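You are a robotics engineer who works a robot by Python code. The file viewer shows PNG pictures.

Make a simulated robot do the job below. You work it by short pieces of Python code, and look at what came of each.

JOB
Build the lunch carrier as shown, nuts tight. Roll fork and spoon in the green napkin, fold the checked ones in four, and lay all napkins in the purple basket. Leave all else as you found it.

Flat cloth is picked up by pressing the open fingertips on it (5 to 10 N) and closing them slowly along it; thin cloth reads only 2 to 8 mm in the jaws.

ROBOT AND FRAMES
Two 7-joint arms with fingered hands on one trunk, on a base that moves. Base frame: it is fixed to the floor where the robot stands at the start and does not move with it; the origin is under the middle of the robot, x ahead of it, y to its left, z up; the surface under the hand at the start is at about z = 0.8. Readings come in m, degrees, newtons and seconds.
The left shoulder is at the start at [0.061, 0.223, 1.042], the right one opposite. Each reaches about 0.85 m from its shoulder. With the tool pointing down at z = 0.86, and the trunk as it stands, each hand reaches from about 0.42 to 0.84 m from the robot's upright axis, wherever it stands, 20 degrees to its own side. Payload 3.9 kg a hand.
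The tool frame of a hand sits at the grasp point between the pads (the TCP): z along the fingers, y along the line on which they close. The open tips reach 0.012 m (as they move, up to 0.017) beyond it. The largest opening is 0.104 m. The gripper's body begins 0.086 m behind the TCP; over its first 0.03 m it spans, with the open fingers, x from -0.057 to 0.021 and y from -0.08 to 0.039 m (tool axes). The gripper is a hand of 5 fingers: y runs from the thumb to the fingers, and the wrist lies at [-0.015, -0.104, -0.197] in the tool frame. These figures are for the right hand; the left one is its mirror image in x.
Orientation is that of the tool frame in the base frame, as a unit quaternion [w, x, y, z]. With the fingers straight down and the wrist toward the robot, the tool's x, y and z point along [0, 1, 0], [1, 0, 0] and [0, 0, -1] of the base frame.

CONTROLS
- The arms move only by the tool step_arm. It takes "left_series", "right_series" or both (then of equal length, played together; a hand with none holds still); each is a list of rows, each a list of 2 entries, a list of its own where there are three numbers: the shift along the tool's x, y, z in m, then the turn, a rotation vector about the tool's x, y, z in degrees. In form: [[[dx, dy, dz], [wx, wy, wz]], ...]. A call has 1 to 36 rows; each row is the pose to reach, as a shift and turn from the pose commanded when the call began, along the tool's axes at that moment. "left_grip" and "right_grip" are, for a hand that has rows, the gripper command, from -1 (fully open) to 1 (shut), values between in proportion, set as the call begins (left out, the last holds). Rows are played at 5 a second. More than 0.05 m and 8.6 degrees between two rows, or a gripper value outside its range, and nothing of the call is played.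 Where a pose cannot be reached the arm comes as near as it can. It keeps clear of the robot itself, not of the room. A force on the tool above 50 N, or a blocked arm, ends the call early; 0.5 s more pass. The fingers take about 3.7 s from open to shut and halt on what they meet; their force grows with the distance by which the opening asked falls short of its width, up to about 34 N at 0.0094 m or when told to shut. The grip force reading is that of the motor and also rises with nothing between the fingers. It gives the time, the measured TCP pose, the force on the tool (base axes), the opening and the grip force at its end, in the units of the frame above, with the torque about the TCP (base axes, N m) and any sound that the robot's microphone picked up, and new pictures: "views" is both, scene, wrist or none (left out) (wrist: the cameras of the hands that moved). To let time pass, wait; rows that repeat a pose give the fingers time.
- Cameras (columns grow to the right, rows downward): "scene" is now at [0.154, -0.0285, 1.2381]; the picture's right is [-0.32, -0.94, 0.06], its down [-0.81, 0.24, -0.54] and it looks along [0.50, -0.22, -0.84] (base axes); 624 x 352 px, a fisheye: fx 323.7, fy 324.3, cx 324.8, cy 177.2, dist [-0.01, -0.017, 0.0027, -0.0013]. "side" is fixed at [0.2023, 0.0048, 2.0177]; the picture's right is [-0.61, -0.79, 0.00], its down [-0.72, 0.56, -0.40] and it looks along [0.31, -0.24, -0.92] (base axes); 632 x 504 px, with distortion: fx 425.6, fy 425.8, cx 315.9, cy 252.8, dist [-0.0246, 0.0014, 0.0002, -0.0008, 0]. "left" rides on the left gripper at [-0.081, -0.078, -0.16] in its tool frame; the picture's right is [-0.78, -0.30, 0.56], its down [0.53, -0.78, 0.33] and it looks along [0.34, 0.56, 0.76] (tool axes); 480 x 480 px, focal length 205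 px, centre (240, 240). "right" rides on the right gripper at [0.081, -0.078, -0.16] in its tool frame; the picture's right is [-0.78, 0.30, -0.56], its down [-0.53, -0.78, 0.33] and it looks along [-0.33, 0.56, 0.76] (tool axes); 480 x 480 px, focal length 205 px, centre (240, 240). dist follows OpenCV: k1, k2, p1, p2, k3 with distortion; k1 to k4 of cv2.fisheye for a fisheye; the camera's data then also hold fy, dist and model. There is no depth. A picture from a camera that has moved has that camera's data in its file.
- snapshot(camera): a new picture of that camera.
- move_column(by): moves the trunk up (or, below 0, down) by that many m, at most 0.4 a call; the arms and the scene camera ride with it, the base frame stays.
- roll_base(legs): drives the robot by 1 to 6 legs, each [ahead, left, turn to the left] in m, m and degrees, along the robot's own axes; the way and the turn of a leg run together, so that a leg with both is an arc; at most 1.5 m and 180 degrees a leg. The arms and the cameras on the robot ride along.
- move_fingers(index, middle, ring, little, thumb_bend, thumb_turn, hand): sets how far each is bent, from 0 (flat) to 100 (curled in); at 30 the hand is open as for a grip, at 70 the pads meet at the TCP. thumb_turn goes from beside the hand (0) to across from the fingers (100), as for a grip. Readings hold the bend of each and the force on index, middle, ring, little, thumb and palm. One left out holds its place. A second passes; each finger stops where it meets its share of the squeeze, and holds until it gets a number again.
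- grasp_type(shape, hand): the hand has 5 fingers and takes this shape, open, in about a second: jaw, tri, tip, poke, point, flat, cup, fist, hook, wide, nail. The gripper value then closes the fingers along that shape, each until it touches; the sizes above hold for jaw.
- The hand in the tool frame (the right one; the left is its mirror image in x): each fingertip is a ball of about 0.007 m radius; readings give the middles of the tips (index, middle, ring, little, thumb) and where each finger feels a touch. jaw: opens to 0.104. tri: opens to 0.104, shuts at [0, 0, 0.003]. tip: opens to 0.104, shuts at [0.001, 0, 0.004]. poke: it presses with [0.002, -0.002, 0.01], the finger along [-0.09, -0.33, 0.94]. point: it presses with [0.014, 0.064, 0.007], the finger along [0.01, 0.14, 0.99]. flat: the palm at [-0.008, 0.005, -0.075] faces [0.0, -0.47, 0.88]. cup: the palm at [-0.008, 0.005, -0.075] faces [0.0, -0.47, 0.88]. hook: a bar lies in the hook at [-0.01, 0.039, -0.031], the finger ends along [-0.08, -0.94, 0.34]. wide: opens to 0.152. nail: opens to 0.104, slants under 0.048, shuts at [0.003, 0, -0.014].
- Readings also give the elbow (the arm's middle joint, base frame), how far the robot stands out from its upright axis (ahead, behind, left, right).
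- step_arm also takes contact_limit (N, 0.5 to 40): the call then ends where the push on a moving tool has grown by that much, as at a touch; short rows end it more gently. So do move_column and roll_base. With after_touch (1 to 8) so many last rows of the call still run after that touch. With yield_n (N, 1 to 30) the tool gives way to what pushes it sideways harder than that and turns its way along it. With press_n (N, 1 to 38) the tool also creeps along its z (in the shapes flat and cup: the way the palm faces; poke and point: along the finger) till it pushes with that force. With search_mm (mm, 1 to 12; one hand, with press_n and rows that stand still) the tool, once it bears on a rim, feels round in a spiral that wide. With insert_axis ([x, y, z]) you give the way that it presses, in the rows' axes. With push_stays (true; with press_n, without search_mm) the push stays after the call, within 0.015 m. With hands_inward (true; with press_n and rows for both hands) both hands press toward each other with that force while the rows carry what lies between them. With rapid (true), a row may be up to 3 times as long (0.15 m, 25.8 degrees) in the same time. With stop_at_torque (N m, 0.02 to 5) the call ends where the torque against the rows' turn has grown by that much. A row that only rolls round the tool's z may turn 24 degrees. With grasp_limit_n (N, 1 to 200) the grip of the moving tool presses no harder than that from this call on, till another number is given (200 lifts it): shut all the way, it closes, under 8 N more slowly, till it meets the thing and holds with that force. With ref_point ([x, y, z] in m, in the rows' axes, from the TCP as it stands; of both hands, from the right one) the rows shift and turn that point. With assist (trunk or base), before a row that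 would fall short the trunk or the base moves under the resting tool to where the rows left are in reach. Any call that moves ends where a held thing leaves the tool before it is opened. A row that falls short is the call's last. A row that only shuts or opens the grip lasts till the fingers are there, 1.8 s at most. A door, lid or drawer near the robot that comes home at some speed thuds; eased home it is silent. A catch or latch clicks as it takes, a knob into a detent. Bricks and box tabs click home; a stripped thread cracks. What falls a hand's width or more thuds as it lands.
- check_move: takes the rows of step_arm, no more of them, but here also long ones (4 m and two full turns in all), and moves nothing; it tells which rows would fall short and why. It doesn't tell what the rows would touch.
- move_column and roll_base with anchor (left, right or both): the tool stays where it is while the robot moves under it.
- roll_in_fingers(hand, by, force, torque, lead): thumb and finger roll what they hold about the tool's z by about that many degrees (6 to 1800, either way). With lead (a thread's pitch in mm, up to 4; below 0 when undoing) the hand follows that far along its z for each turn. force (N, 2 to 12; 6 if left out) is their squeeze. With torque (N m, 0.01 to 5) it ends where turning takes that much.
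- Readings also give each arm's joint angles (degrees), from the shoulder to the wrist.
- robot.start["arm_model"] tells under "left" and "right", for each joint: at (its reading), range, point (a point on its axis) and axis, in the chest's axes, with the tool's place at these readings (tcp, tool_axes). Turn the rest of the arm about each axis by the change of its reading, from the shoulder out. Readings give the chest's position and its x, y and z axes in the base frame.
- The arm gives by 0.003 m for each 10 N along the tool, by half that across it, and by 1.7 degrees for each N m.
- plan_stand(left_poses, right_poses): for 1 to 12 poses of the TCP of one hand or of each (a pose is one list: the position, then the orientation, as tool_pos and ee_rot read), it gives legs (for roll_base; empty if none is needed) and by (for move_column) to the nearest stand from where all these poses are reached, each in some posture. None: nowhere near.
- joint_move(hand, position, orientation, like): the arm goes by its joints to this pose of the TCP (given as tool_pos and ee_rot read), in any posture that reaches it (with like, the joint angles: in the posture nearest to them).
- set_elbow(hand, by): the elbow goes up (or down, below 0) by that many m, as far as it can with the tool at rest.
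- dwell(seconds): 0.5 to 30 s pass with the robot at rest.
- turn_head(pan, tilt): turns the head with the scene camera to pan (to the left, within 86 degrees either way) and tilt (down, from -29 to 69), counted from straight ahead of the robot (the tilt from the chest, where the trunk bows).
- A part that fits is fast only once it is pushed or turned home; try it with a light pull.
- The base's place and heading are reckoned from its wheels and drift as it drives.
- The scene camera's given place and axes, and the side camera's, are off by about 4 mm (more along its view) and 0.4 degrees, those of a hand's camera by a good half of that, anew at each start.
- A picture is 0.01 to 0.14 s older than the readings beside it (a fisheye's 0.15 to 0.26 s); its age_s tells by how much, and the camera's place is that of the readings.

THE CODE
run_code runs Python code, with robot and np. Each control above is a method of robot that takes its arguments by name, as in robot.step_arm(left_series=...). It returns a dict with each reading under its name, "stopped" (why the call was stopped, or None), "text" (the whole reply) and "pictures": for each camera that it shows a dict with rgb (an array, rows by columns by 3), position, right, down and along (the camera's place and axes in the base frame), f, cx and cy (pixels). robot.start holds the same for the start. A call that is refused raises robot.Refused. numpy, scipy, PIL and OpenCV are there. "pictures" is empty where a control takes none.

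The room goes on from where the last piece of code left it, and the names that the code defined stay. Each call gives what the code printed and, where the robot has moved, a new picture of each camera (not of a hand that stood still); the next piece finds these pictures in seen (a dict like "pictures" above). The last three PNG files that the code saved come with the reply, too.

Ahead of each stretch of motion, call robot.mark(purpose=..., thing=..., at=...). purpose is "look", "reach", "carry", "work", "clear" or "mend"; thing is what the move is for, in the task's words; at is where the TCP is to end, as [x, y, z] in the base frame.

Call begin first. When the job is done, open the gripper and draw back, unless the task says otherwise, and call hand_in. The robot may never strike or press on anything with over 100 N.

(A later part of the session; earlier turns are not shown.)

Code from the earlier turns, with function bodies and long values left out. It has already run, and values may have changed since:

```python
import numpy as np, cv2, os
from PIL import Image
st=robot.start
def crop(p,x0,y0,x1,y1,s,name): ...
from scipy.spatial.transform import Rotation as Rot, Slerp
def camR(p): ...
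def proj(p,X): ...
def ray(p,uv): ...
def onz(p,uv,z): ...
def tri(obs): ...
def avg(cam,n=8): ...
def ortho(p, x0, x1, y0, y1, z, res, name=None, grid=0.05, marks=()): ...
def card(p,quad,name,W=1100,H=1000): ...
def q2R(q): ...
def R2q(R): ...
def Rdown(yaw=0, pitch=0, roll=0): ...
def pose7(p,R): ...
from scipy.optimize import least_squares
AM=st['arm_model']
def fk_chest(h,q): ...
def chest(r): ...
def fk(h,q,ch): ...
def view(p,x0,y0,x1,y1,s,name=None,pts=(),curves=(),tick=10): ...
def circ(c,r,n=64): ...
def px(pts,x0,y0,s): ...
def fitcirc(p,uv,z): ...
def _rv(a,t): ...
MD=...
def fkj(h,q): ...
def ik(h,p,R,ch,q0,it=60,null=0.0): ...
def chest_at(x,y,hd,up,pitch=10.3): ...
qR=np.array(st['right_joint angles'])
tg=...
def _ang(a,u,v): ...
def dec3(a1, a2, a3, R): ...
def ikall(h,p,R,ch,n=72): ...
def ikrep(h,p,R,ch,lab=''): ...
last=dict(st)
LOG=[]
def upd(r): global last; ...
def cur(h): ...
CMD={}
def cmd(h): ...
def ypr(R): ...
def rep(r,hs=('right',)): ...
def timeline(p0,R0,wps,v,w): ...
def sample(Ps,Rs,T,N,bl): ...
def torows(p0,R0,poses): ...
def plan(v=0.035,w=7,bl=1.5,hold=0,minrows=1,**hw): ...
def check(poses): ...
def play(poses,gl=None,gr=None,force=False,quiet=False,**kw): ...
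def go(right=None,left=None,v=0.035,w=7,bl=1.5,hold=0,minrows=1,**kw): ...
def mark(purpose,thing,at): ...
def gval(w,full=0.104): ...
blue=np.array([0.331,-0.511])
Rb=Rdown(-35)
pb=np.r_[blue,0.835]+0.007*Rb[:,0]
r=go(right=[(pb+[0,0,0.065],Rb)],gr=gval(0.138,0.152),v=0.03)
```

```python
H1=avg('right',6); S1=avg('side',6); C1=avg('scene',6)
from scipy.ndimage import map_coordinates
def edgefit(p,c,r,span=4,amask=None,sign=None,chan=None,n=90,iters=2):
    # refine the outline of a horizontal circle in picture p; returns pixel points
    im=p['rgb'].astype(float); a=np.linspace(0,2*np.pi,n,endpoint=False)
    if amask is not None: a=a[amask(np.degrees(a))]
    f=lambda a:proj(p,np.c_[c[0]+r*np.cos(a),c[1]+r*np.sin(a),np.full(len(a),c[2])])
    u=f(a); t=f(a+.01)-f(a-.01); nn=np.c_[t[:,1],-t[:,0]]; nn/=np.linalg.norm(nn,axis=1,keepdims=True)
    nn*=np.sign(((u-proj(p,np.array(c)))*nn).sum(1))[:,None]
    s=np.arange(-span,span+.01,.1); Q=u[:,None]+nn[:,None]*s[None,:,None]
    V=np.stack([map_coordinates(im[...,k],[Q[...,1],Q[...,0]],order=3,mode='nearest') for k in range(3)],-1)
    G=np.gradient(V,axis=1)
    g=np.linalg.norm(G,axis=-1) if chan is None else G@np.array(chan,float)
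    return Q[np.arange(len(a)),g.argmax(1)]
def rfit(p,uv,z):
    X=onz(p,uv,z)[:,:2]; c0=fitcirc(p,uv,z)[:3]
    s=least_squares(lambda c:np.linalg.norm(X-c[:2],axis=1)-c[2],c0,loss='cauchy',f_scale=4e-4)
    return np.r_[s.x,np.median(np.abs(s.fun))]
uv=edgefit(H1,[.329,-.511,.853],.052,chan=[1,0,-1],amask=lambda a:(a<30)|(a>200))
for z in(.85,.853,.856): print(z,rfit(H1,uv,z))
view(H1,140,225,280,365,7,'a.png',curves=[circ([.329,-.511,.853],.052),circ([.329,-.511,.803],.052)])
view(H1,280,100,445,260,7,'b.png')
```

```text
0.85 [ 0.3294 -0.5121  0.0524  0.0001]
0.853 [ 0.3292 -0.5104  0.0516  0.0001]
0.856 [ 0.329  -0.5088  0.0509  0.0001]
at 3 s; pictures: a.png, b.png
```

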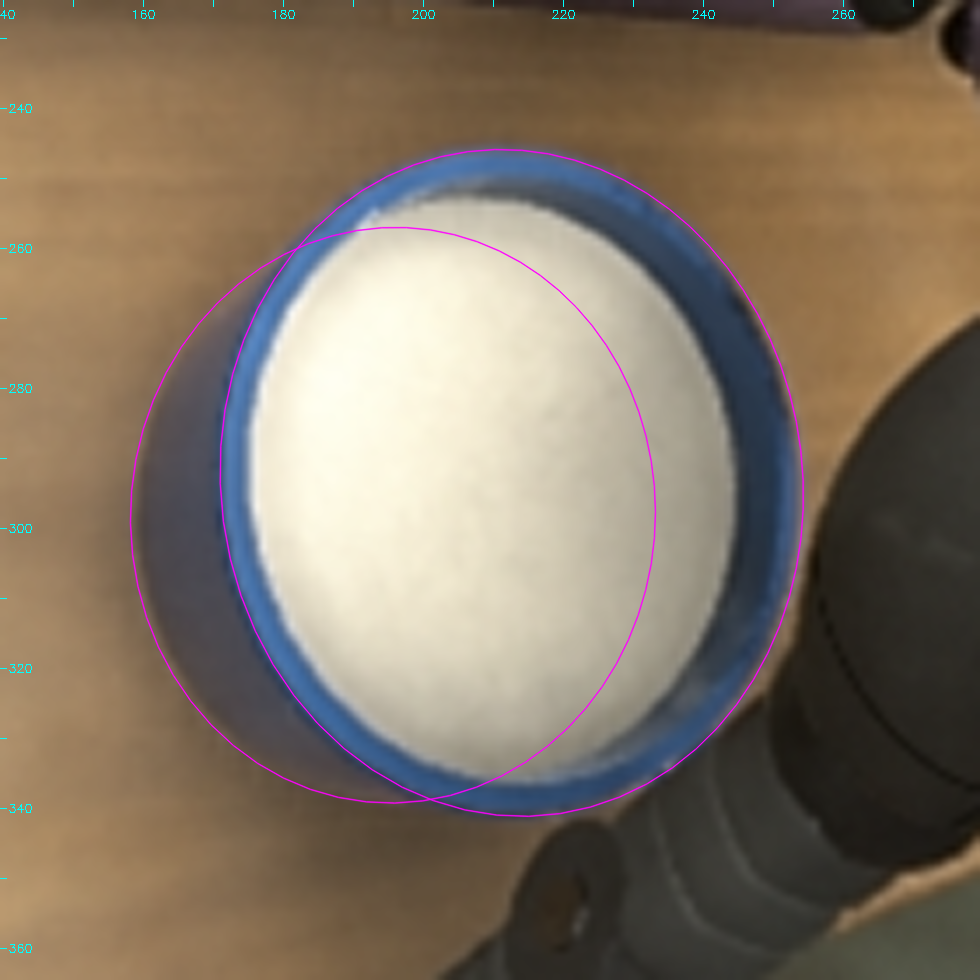

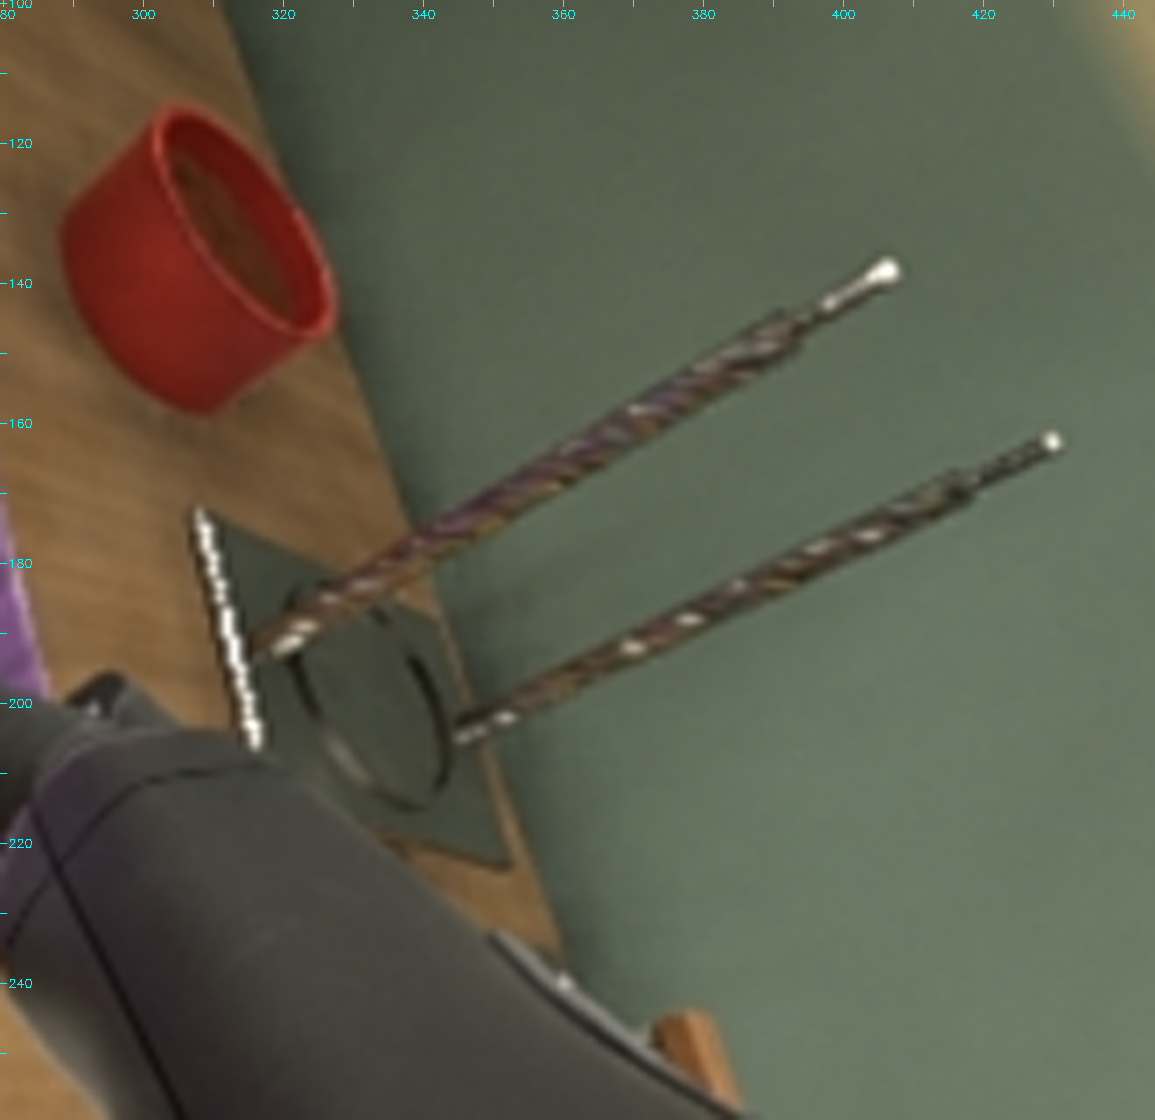

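```python
blue=np.array([0.3295,-0.511]); pb=np.r_[blue,0.832]+0.007*Rb[:,0]
mark('reach','blue tin',pb)
r=go(right=[(pb,Rb)],v=0.025,gr=gval(0.128,0.152))
def hold(h,n=1,**kw):
    return play({h:[cmd(h)]*n},force=True,**kw)
r=hold('right',1,gr=1,grasp_limit_n=18)
print(last['right_fingertips'],last['right_bend'])
```

```text
t 4.7 stopped: None
   * right joints allow a turn about the tool's z of : [70.0, -20.0]
  right [0.3332, -0.5039, 0.8337] ypr [-34.8  -0.1   0.1] F [-0.4, -0.1, -0.3] M [-0.01, -0.07, 0.02] w 0.1279 gf 0.0
     ff [0.0, 0.0, 0.1, 0.1, 0.0, 0.1] q [42.8, 122.8, -55.8, 132.4, 56.2, -42.4, 79.6] elb [-0.018, -0.507, 1.187]
t 6.6 stopped: None
   * left_mean force : [-0.09, 0.08, 0.12]
   * right_mean force : [-0.39, 0.26, 2.44]
   * right_touch : [[0.0063, 0.0479, -0.0172], [-0.01, 0.0514, 0.0038], [-0.0259, 0.0488, -0.0011], None, [0.0013, -0.0501, -0.016]]
   * right joints allow a turn about the tool's z of : [70.0, -20.0]
  right [0.3323, -0.5038, 0.8361] ypr [-34.7  -0.3   0. ] F [-1.4, 1.1, 6.5] M [0.05, 0.02, 0.01] w 0.1037 gf 18.0
     ff [13.5, 5.8, 3.9, 0.0, 23.8, 0.1] q [42.6, 123.2, -55.4, 132.1, 57.2, -42.1, 78.7] elb [-0.018, -0.506, 1.188]
[[0.0075, 0.0608, 0.0025], [-0.0104, 0.0565, 0.0039], [-0.0278, 0.0535, -0.0002], [-0.043, 0.0499, -0.0167], [-0.0007, -0.0619, 0.001]] [29.0, 32.0, 35.0, 37.0, 23.0, 97.0]
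at 7 s; pictures: scene, right, side
```

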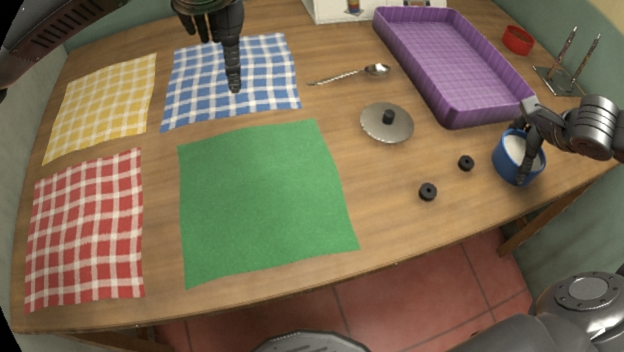

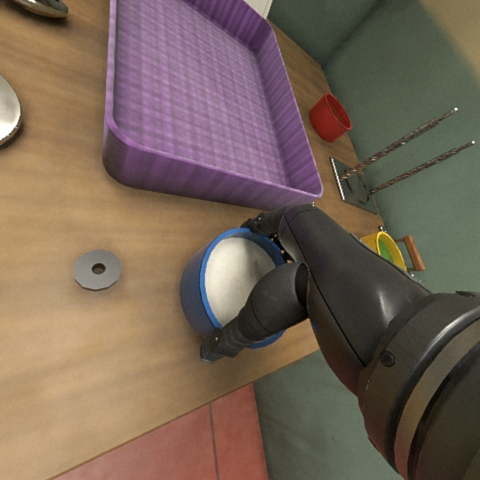

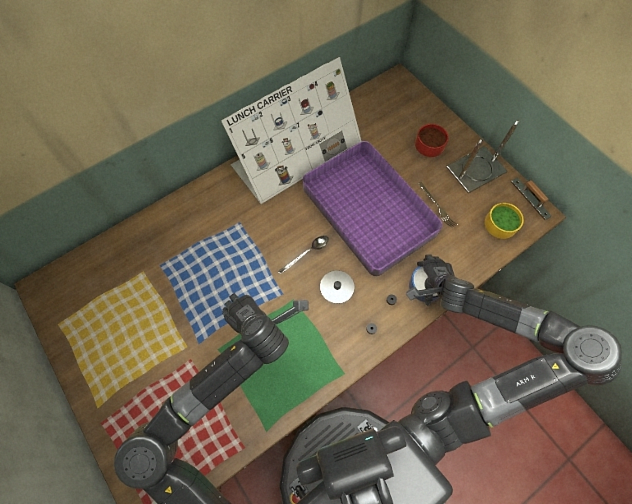

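```python
H2=avg('right',4)
mark('carry','blue tin',pb+[0,0,0.06])
r=go(right=[(pb+[0,0,0.015],Rb,0.006),(pb+[0,0,0.06],Rb,0.02)],bl=1)
print(last['right_fingertips'],last['right_bend'])
H3=avg('right',4); C3=avg('scene',4)
a=view(H2,165,195,320,375,4); b=view(H3,165,195,320,375,4); Image.fromarray(np.hstack([a,b])).save('a.png')
view(C3,470,60,624,200,6,'b.png')
```

```text
t 8.4 stopped: None
   * right_touch : [[0.0054, 0.0461, -0.0054], [-0.0109, 0.05, 0.0038], [-0.0279, 0.0495, 0.0005], None, [-0.0006, -0.0487, -0.0076]]
   * right joints allow a turn about the tool's z of : [160.0, -150.0]
  right [0.3327, -0.5048, 0.8942] ypr [-34.8  -0.1   0.1] F [-0.3, 0.3, -3.9] M [-0.02, -0.11, -0.02] w 0.0959 gf 18.0
     ff [5.9, 6.9, 5.1, 0.0, 17.1, 0.0] q [42.5, 130.9, -47.1, 131.5, 74.0, -42.0, 68.3] elb [-0.036, -0.48, 1.222]
[[0.0056, 0.0544, 0.004], [-0.0113, 0.0556, 0.0051], [-0.0272, 0.053, 0.0002], [-0.043, 0.0499, -0.0167], [-0.0006, -0.0562, 0.0018]] [33.0, 33.0, 35.0, 37.0, 34.0, 98.0]
at 8 s; pictures: scene, right, side, a.png, b.png
```

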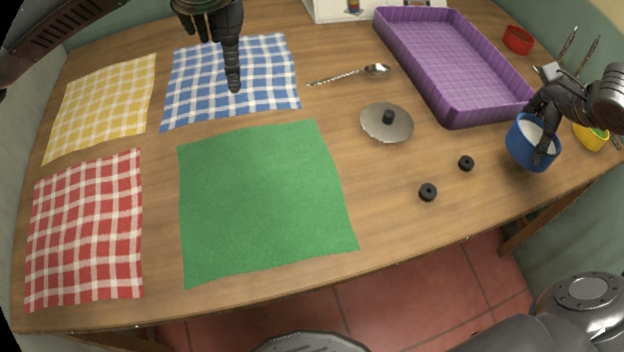

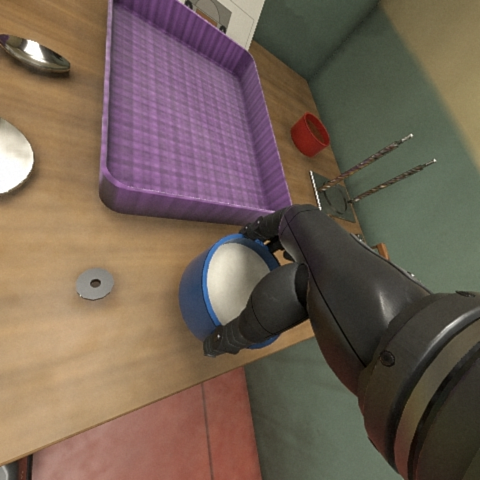

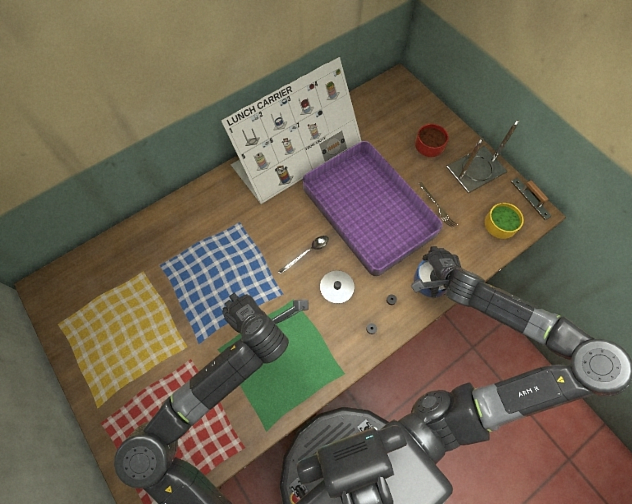

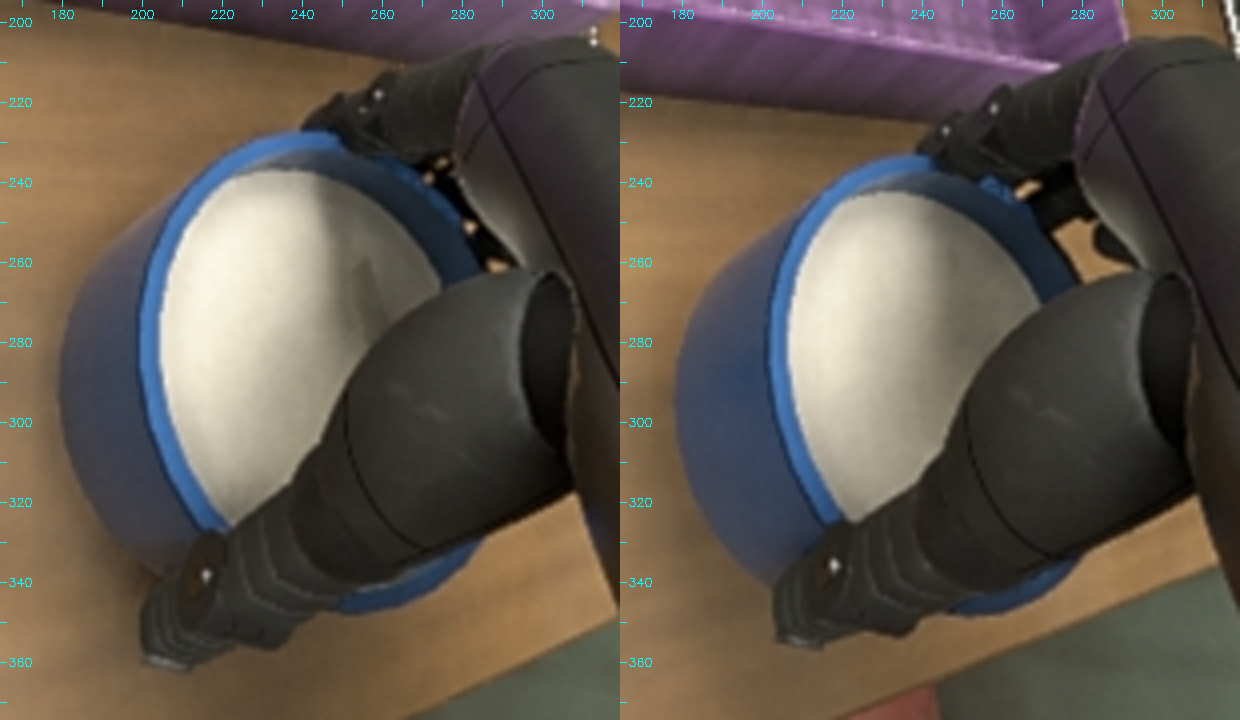

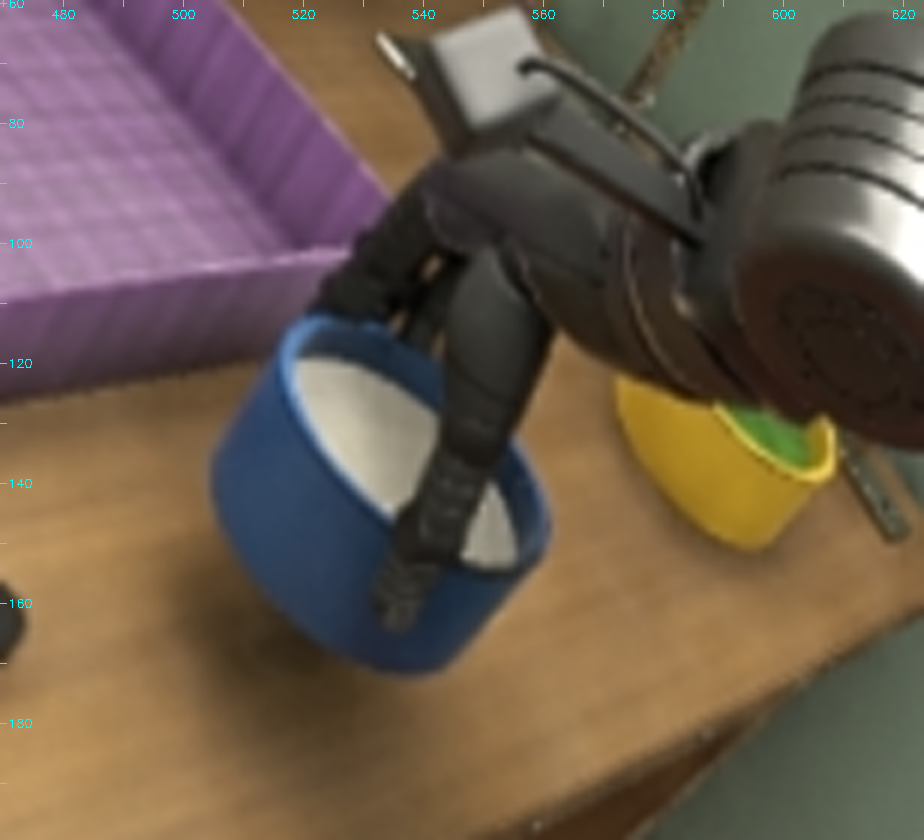

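```python
def tinfit(obs,c0,r=0.0515,hgt=0.048,freeR=False,tilt0=(0,0)):
    # obs: list of (pic, uv, level) level 0 = rim, 1 = bottom
    a=np.linspace(0,2*np.pi,720)
    def model(x,lv):
        R=Rot.from_rotvec([x[3],x[4],0]).as_matrix(); rr=x[5] if freeR else r; hh=x[6] if freeR else hgt
        return np.c_[rr*np.cos(a),rr*np.sin(a),np.full(len(a),-hh*lv)]@R.T+x[:3]
    def res(x):
        o=[]
        for p,uv,lv in obs:
            m=proj(p,model(x,lv)); d=np.linalg.norm(uv[:,None]-m[None],axis=2); j=np.clip(d.argmin(1),1,len(a)-2)
            t=m[j+1]-m[j-1]; t/=np.linalg.norm(t,axis=1,keepdims=True); e=uv-m[j]; o.append(e[:,0]*t[:,1]-e[:,1]*t[:,0])
        return np.concatenate(o)
    x0=np.r_[c0,tilt0,[r,hgt] if freeR else []]
    s=least_squares(res,x0,x_scale=np.r_[[1e-3]*3,[.02]*2,[1e-3]*(2 if freeR else 0)],loss='soft_l1',f_scale=.5)
    n=Rot.from_rotvec([s.x[3],s.x[4],0]).apply([0,0,1])
    return s.x,n,np.sqrt(np.mean(s.fun**2)),[model(s.x,0),model(s.x,1)]
rim2=px([(310,131),(265,136),(215,163),(175,210),(148,275),(138,340),(143,410),(163,475),(190,530),(350,615),(400,611),(445,590),(478,550),(400,160),(450,210)],165,195,4)
bot2=px([(85,280),(66,340),(59,395),(66,460),(92,520),(130,565)],165,195,4)
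x,n,e,cv=tinfit([(H2,rim2,0),(H2,bot2,1)],[.329,-.511,.852]); print(x,n,e)
rim3=px(np.array([(920,155),(880,160),(835,188),(800,230),(777,290),(768,350),(772,410),(790,470),(822,525),(975,614),(1020,608),(1060,580),(1030,205),(1075,270)])-[620,0],165,195,4)
bot3=px(np.array([(700,295),(682,350),(676,400),(684,465),(708,520),(750,572)])-[620,0],165,195,4)
x,n,e,cv=tinfit([(H3,rim3,0),(H3,bot3,1)],[.329,-.511,.9]); print(x,n,e)
p,R=cur('right'); print('in tool',R.T@(x[:3]-p),R.T@n,np.degrees(np.arccos(n[2])))
view(H3,165,195,320,375,5,'a.png',curves=cv); view(C3,470,60,624,200,6,'b.png',curves=cv)
```

```text
code13:12: RuntimeWarning: invalid value encountered in divide
  t=m[j+1]-m[j-1]; t/=np.linalg.norm(t,axis=1,keepdims=True); e=uv-m[j]; o.append(e[:,0]*t[:,1]-e[:,1]*t[:,0])
[ 0.3236 -0.5102  0.8538 -0.0132 -0.0032] [-0.0032  0.0132  0.9999] 0.714684048904723
[ 0.3225 -0.5161  0.9018  0.0562  0.0115] [ 0.0115 -0.0562  0.9984] 0.44629914180386576
in tool [-0.0151 -0.0019 -0.0076] [-0.0386  0.0397 -0.9985] 3.287783982198928
at 8 s; pictures: a.png, b.png
```

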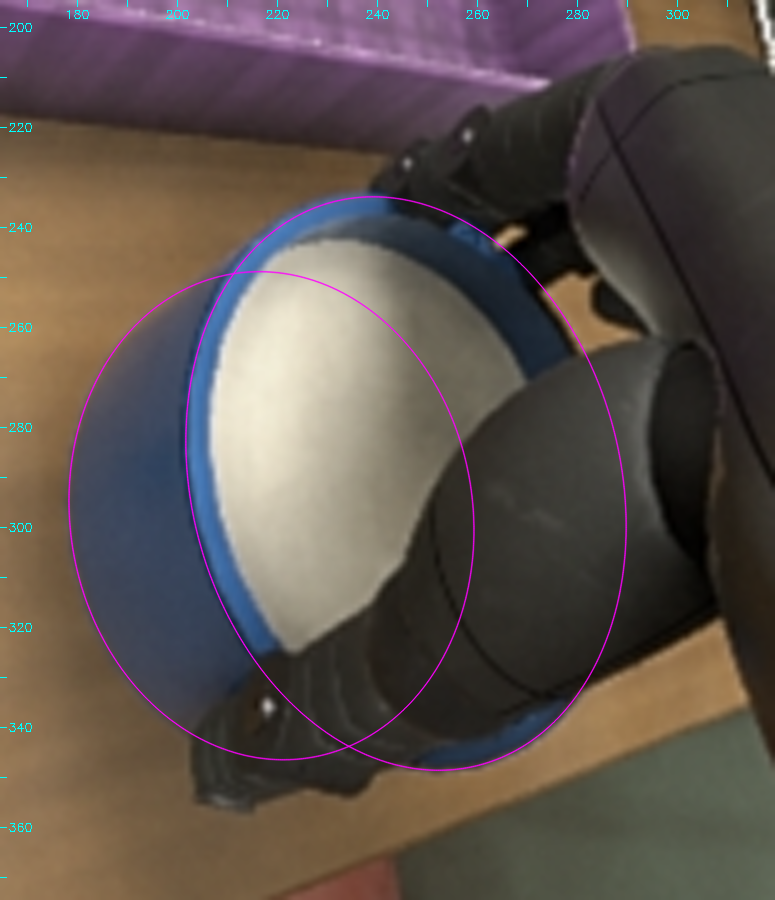

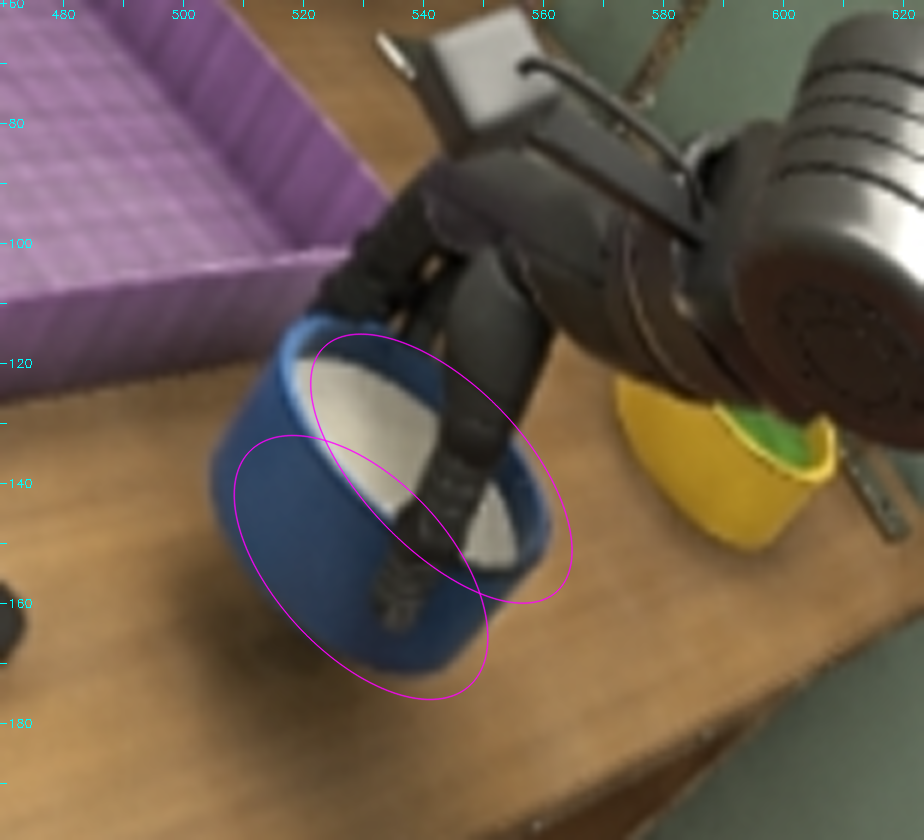

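```python
r=upd(robot.dwell(seconds=2)); rep(r); print(last['right_fingertips'])
H4=avg('right',4)
a=view(H3,165,195,320,375,4); b=view(H4,165,195,320,375,4); Image.fromarray(np.hstack([a,b])).save('a.png')
def flow(A,B,box):
    x0,y0,x1,y1=box; g=lambda p:cv2.cvtColor(p['rgb'][y0:y1,x0:x1],cv2.COLOR_RGB2GRAY).astype(np.float32)
    M=np.eye(2,3,dtype=np.float32); cv2.findTransformECC(g(A),g(B),M,cv2.MOTION_TRANSLATION); return M[:,2]
print(flow(H3,H4,(195,245,235,315)))
```

```text
t 10.4 stopped: None
   * left_mean force : [0.04, 0.01, 0.1]
   * right_mean force : [-0.19, 0.2, -3.71]
   * right_touch : [[0.0047, 0.0462, -0.0054], [-0.0108, 0.0503, 0.0047], [-0.0267, 0.0476, 0.0], None, [-0.0003, -0.0501, -0.0081]]
  right [0.333, -0.5045, 0.8938] ypr [-34.8  -0.1   0.1] F [-0.1, 0.2, -3.8] M [-0.01, -0.08, -0.01] w 0.0967 gf 17.8
     ff [3.4, 7.3, 5.5, 0.0, 15.6, 0.1] q [42.4, 130.8, -47.1, 131.5, 73.8, -42.0, 68.4] elb [-0.036, -0.481, 1.2211]
[[0.0056, 0.0544, 0.004], [-0.0113, 0.0556, 0.0051], [-0.0272, 0.0533, 0.0014], [-0.043, 0.0499, -0.0167], [-0.0012, -0.0579, 0.0025]]
[-0.4426  0.5748]
at 10 s; pictures: scene, side, a.png
```

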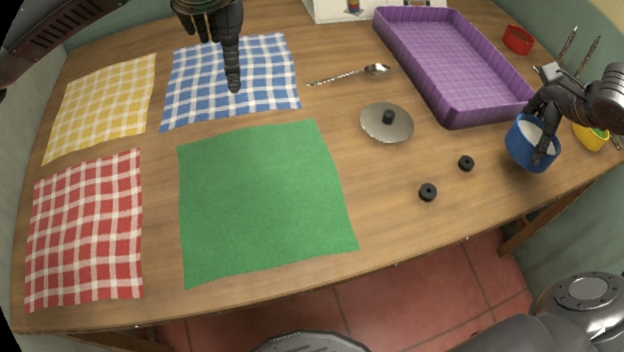

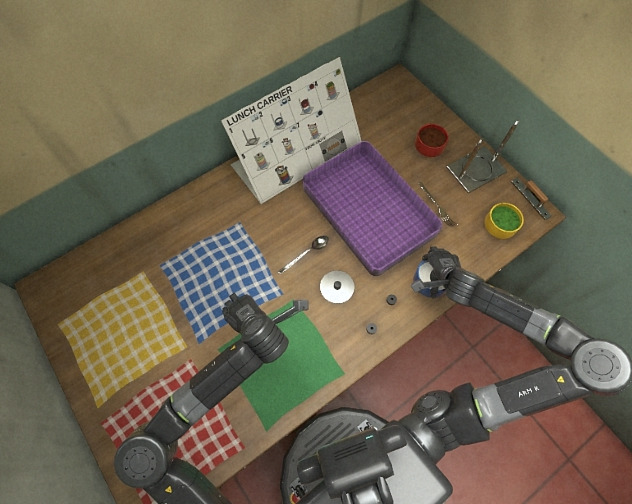

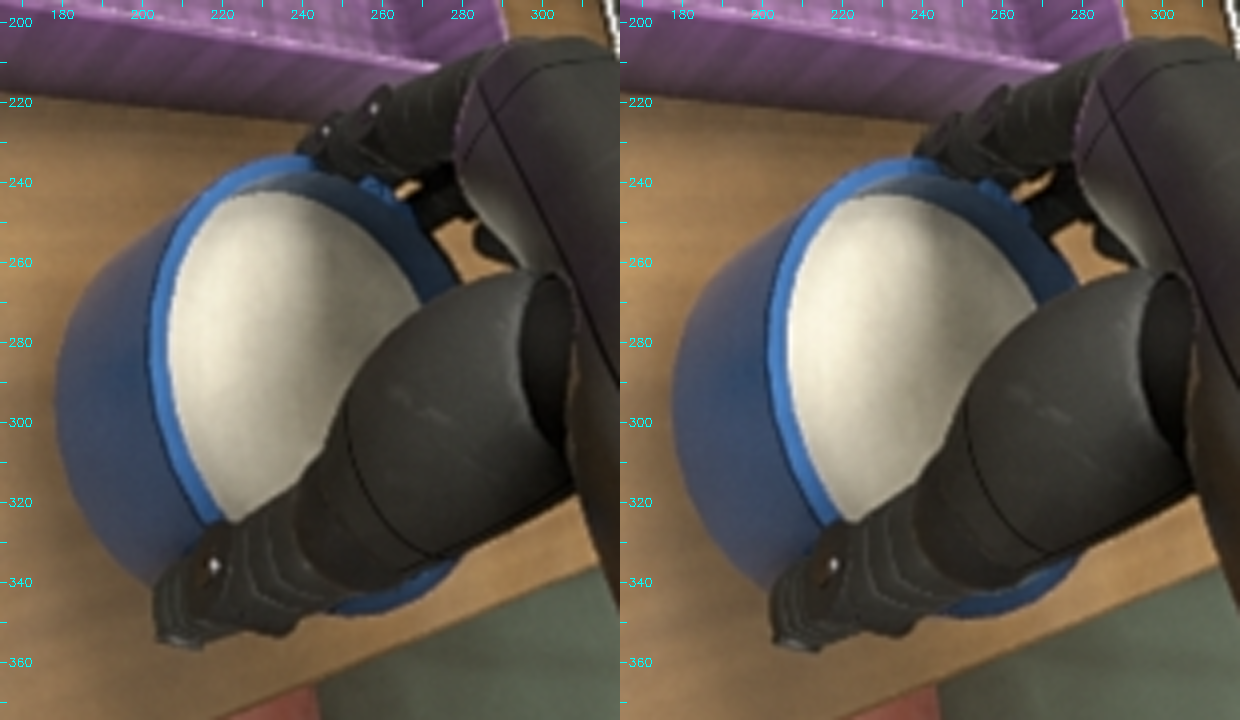

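```python
mark('carry','blue tin',cur('right')[0]+[0,0,0.15])
r=upd(robot.move_column(by=0.15)); rep(r,('left','right')); CMD.clear()
for k in ['stands out','chest position','chest axes','trunk travel left (down, up)','robot x, y, heading','right_fingertips']: print(k,last[k])
H5=avg('right',4); print(flow(H4,H5,(195,245,235,315)))
```

```text
t 12.8 stopped: None
   * right_touch : [[0.0046, 0.0463, -0.0047], [-0.0107, 0.0491, 0.0052], [-0.0271, 0.0478, 0.0003], None, [-0.0014, -0.05, -0.0072]]
  left [0.5026, -0.0395, 1.1447] ypr [0.2 0.2 0.1] F [0.2, -0.1, 0.0] M [0.02, 0.02, 0.0] w 0.1037 gf 0.1
     ff [0.1, 0.0, 0.1, 0.0, 0.0, 0.0] q [89.1, 6.3, -61.8, 90.3, 48.7, -107.9, 67.2] elb [0.344, 0.242, 1.201]
  right [0.3327, -0.505, 1.0422] ypr [-34.9  -0.2  -0.2] F [-0.2, 0.0, -3.6] M [0.02, -0.09, 0.0] w 0.0963 gf 17.6
     ff [2.5, 7.6, 5.9, 0.1, 15.0, 0.0] q [33.8, 116.8, -41.4, 125.9, 69.4, -54.0, 68.8] elb [-0.045, -0.521, 1.327]
stands out [0.58, 0.36, 0.31, 0.6]
chest position [-0.023, -0.0032, 1.204]
chest axes [[0.9998, 0.0001, -0.0216], [0.0, 1.0, 0.0027], [0.0216, -0.0027, 0.9998]]
trunk travel left (down, up) [-0.318, 0.074]
robot x, y, heading [0.0, -0.0018, -0.0]
right_fingertips [[0.0049, 0.0546, 0.0042], [-0.0106, 0.0534, 0.0048], [-0.028, 0.0534, 0.0015], [-0.043, 0.0499, -0.0167], [-0.0004, -0.0568, 0.0028]]
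[0.2986 1.0842]
at 13 s; pictures: scene, right, left, side
```

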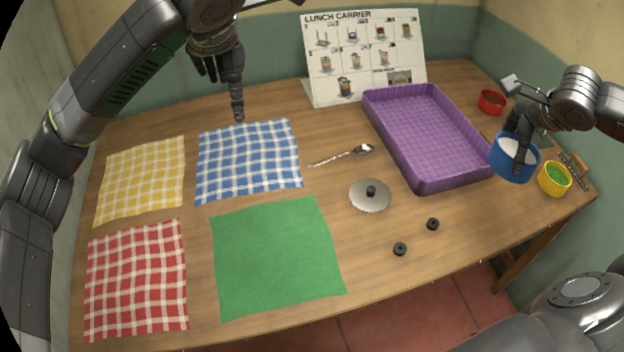

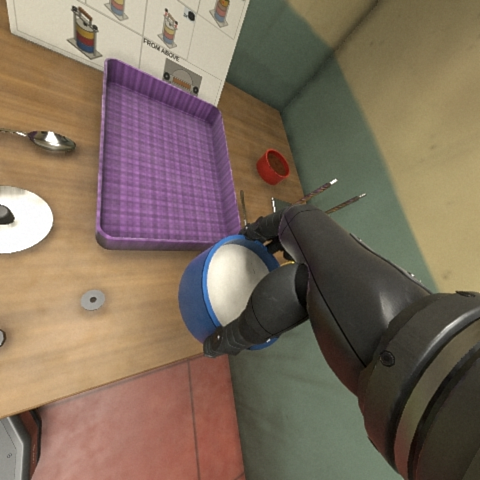

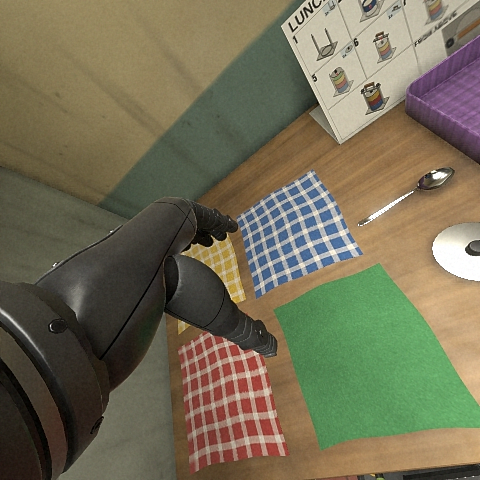

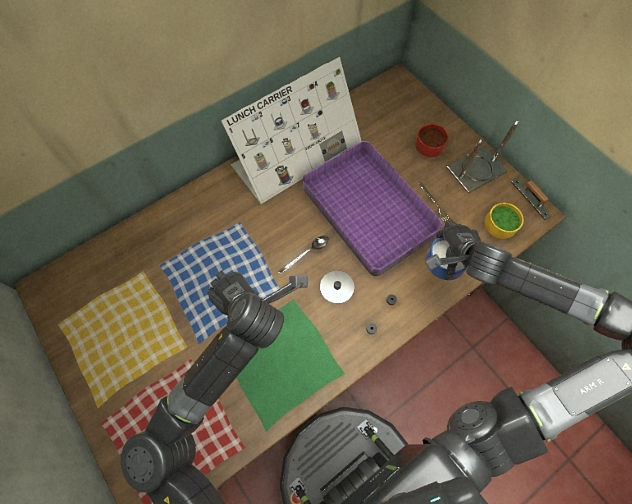

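```python
C5=avg('scene',6); L5=avg('left',4); S5=avg('side',6)
def bluemask(p):
    im=p['rgb'].astype(float); return im
def edgepts(p,uv0,nn,span=4,chan=None):
    im=p['rgb'].astype(float); s=np.arange(-span,span+.01,.05); Q=uv0[:,None]+nn[:,None]*s[None,:,None]
    V=np.stack([map_coordinates(im[...,k],[Q[...,1],Q[...,0]],order=3,mode='nearest') for k in range(3)],-1)
    G=np.gradient(V,axis=1); g=np.linalg.norm(G,axis=-1) if chan is None else G@np.array(chan,float)
    return s[g.argmax(1)]
u=np.array([[207,283.],[212,258],[229,243],[213,312]]); nn=np.array([[1,0],[.9,.4],[.1,1],[.93,-.36]])
for p in (H3,H4,H5): print(edgepts(p,u,nn,chan=[1,0,0]))
a=view(H4,165,195,320,375,4); b=view(H5,165,195,320,375,4); Image.fromarray(np.hstack([a,b])).save('a.png')
view(H5,0,0,250,110,6,'b.png')
```

```text
[-0.55 -0.9  -0.45  0.75]
[-0.6 -1.3  0.4  0.4]
[-0.55 -0.8   0.55  0.6 ]
at 13 s; pictures: a.png, b.png
```

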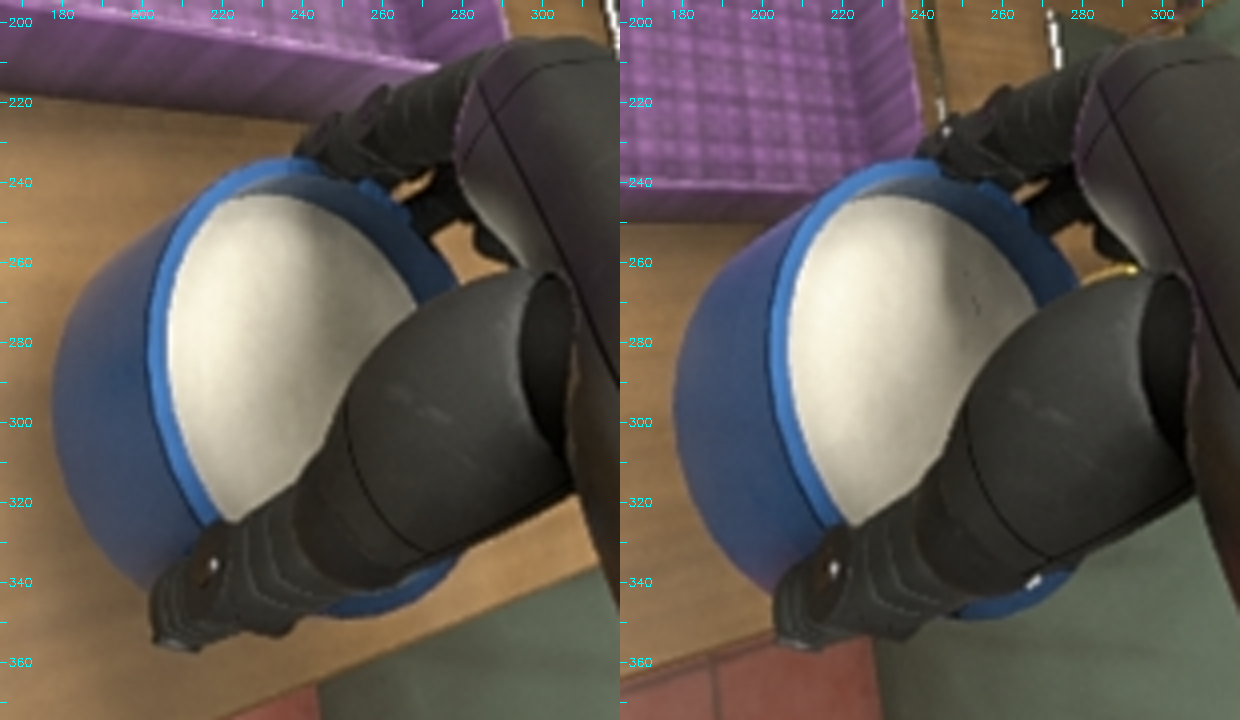

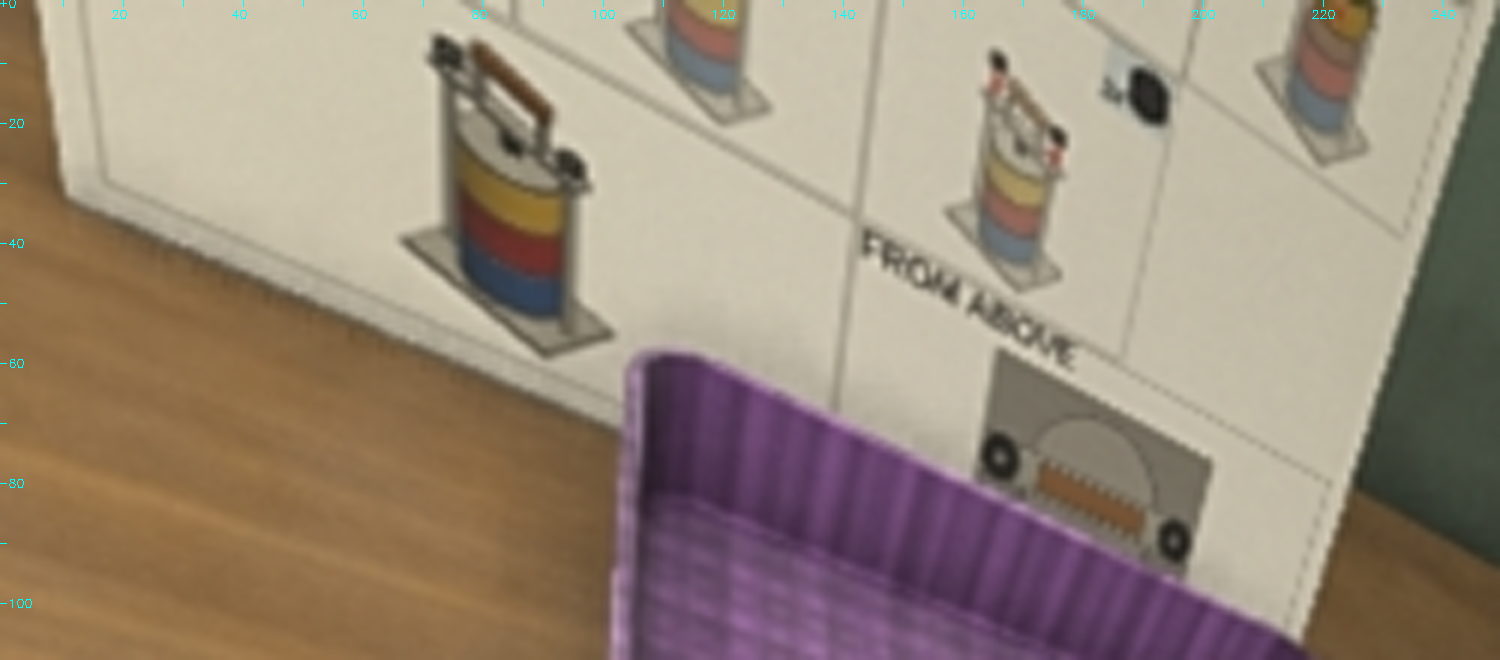

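```python
mark('carry','blue tin',cur('right')[0]+[0.08,-0.40,0])
r=upd(robot.roll_base(legs=[[0.08,-0.40,0]])); rep(r,('left','right')); CMD.clear()
for k in ['stands out','chest position','robot x, y, heading','right_fingertips']: print(k,last[k])
H6=avg('right',6); C6=avg('scene',6); S6=avg('side',6); L6=avg('left',4)
for p in (H5,H6): print(edgepts(p,u,nn,chan=[1,0,0]))
```

```text
t 16.2 stopped: None
   * right_touch : [[0.0048, 0.0462, -0.0039], [-0.0113, 0.0496, 0.0056], [-0.0268, 0.0488, 0.0013], None, [0.0006, -0.0487, -0.0108]]
  left [0.5815, -0.4436, 1.1455] ypr [0.  0.2 0.2] F [-0.4, 0.2, 0.2] M [-0.02, -0.03, -0.02] w 0.1037 gf 0.0
     ff [0.1, 0.0, 0.0, 0.1, 0.0, 0.0] q [89.3, 6.2, -61.8, 90.1, 48.8, -107.9, 67.2] elb [0.423, -0.162, 1.202]
  right [0.4113, -0.9085, 1.0431] ypr [-34.9  -0.1  -0.1] F [-0.5, -0.1, -3.4] M [0.03, -0.11, 0.02] w 0.0998 gf 18.0
     ff [3.3, 7.6, 5.5, 0.1, 15.3, 0.0] q [33.9, 116.9, -41.3, 125.9, 69.5, -54.0, 68.6] elb [0.033, -0.923, 1.327]
stands out [0.58, 0.36, 0.3, 0.6]
chest position [0.0559, -0.4061, 1.2041]
robot x, y, heading [0.0761, -0.4011, 0.2]
right_fingertips [[0.0058, 0.0542, 0.0037], [-0.0112, 0.0545, 0.0052], [-0.028, 0.0534, 0.0015], [-0.043, 0.0499, -0.0167], [-0.0016, -0.059, 0.0025]]
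[-0.55 -0.8   0.55  0.6 ]
[-0.75 -0.8   0.5   0.25]
at 16 s; pictures: scene, right, left, side
```

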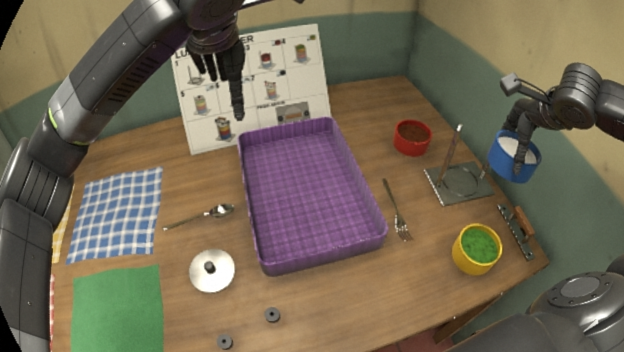

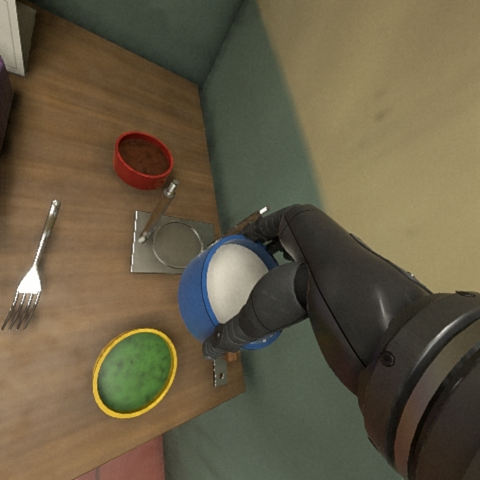

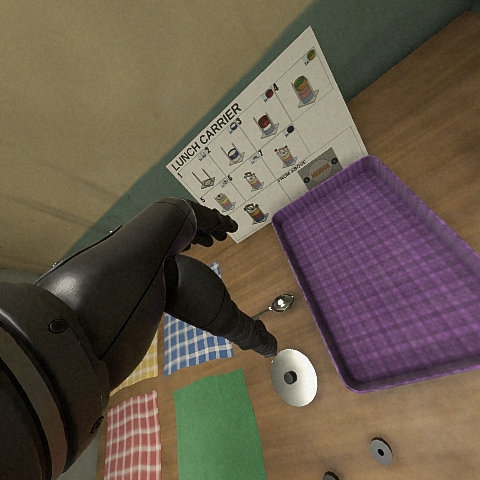

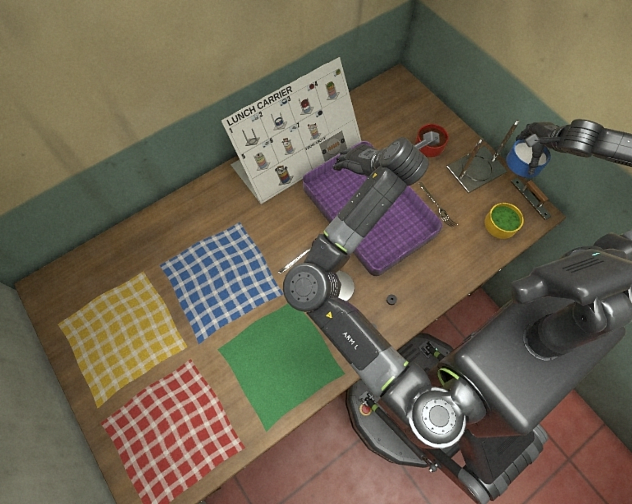

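```python
ortho(H6,0.2,0.8,-1.1,-0.68,0.805,0.0005,'a.png')
view(H6,120,170,280,290,8,'b.png')
card(L6,[[165.5,167],[312,26],[377,190],[237,243]],'c.png')
```

```text
at 16 s; pictures: a.png, b.png, c.png
```

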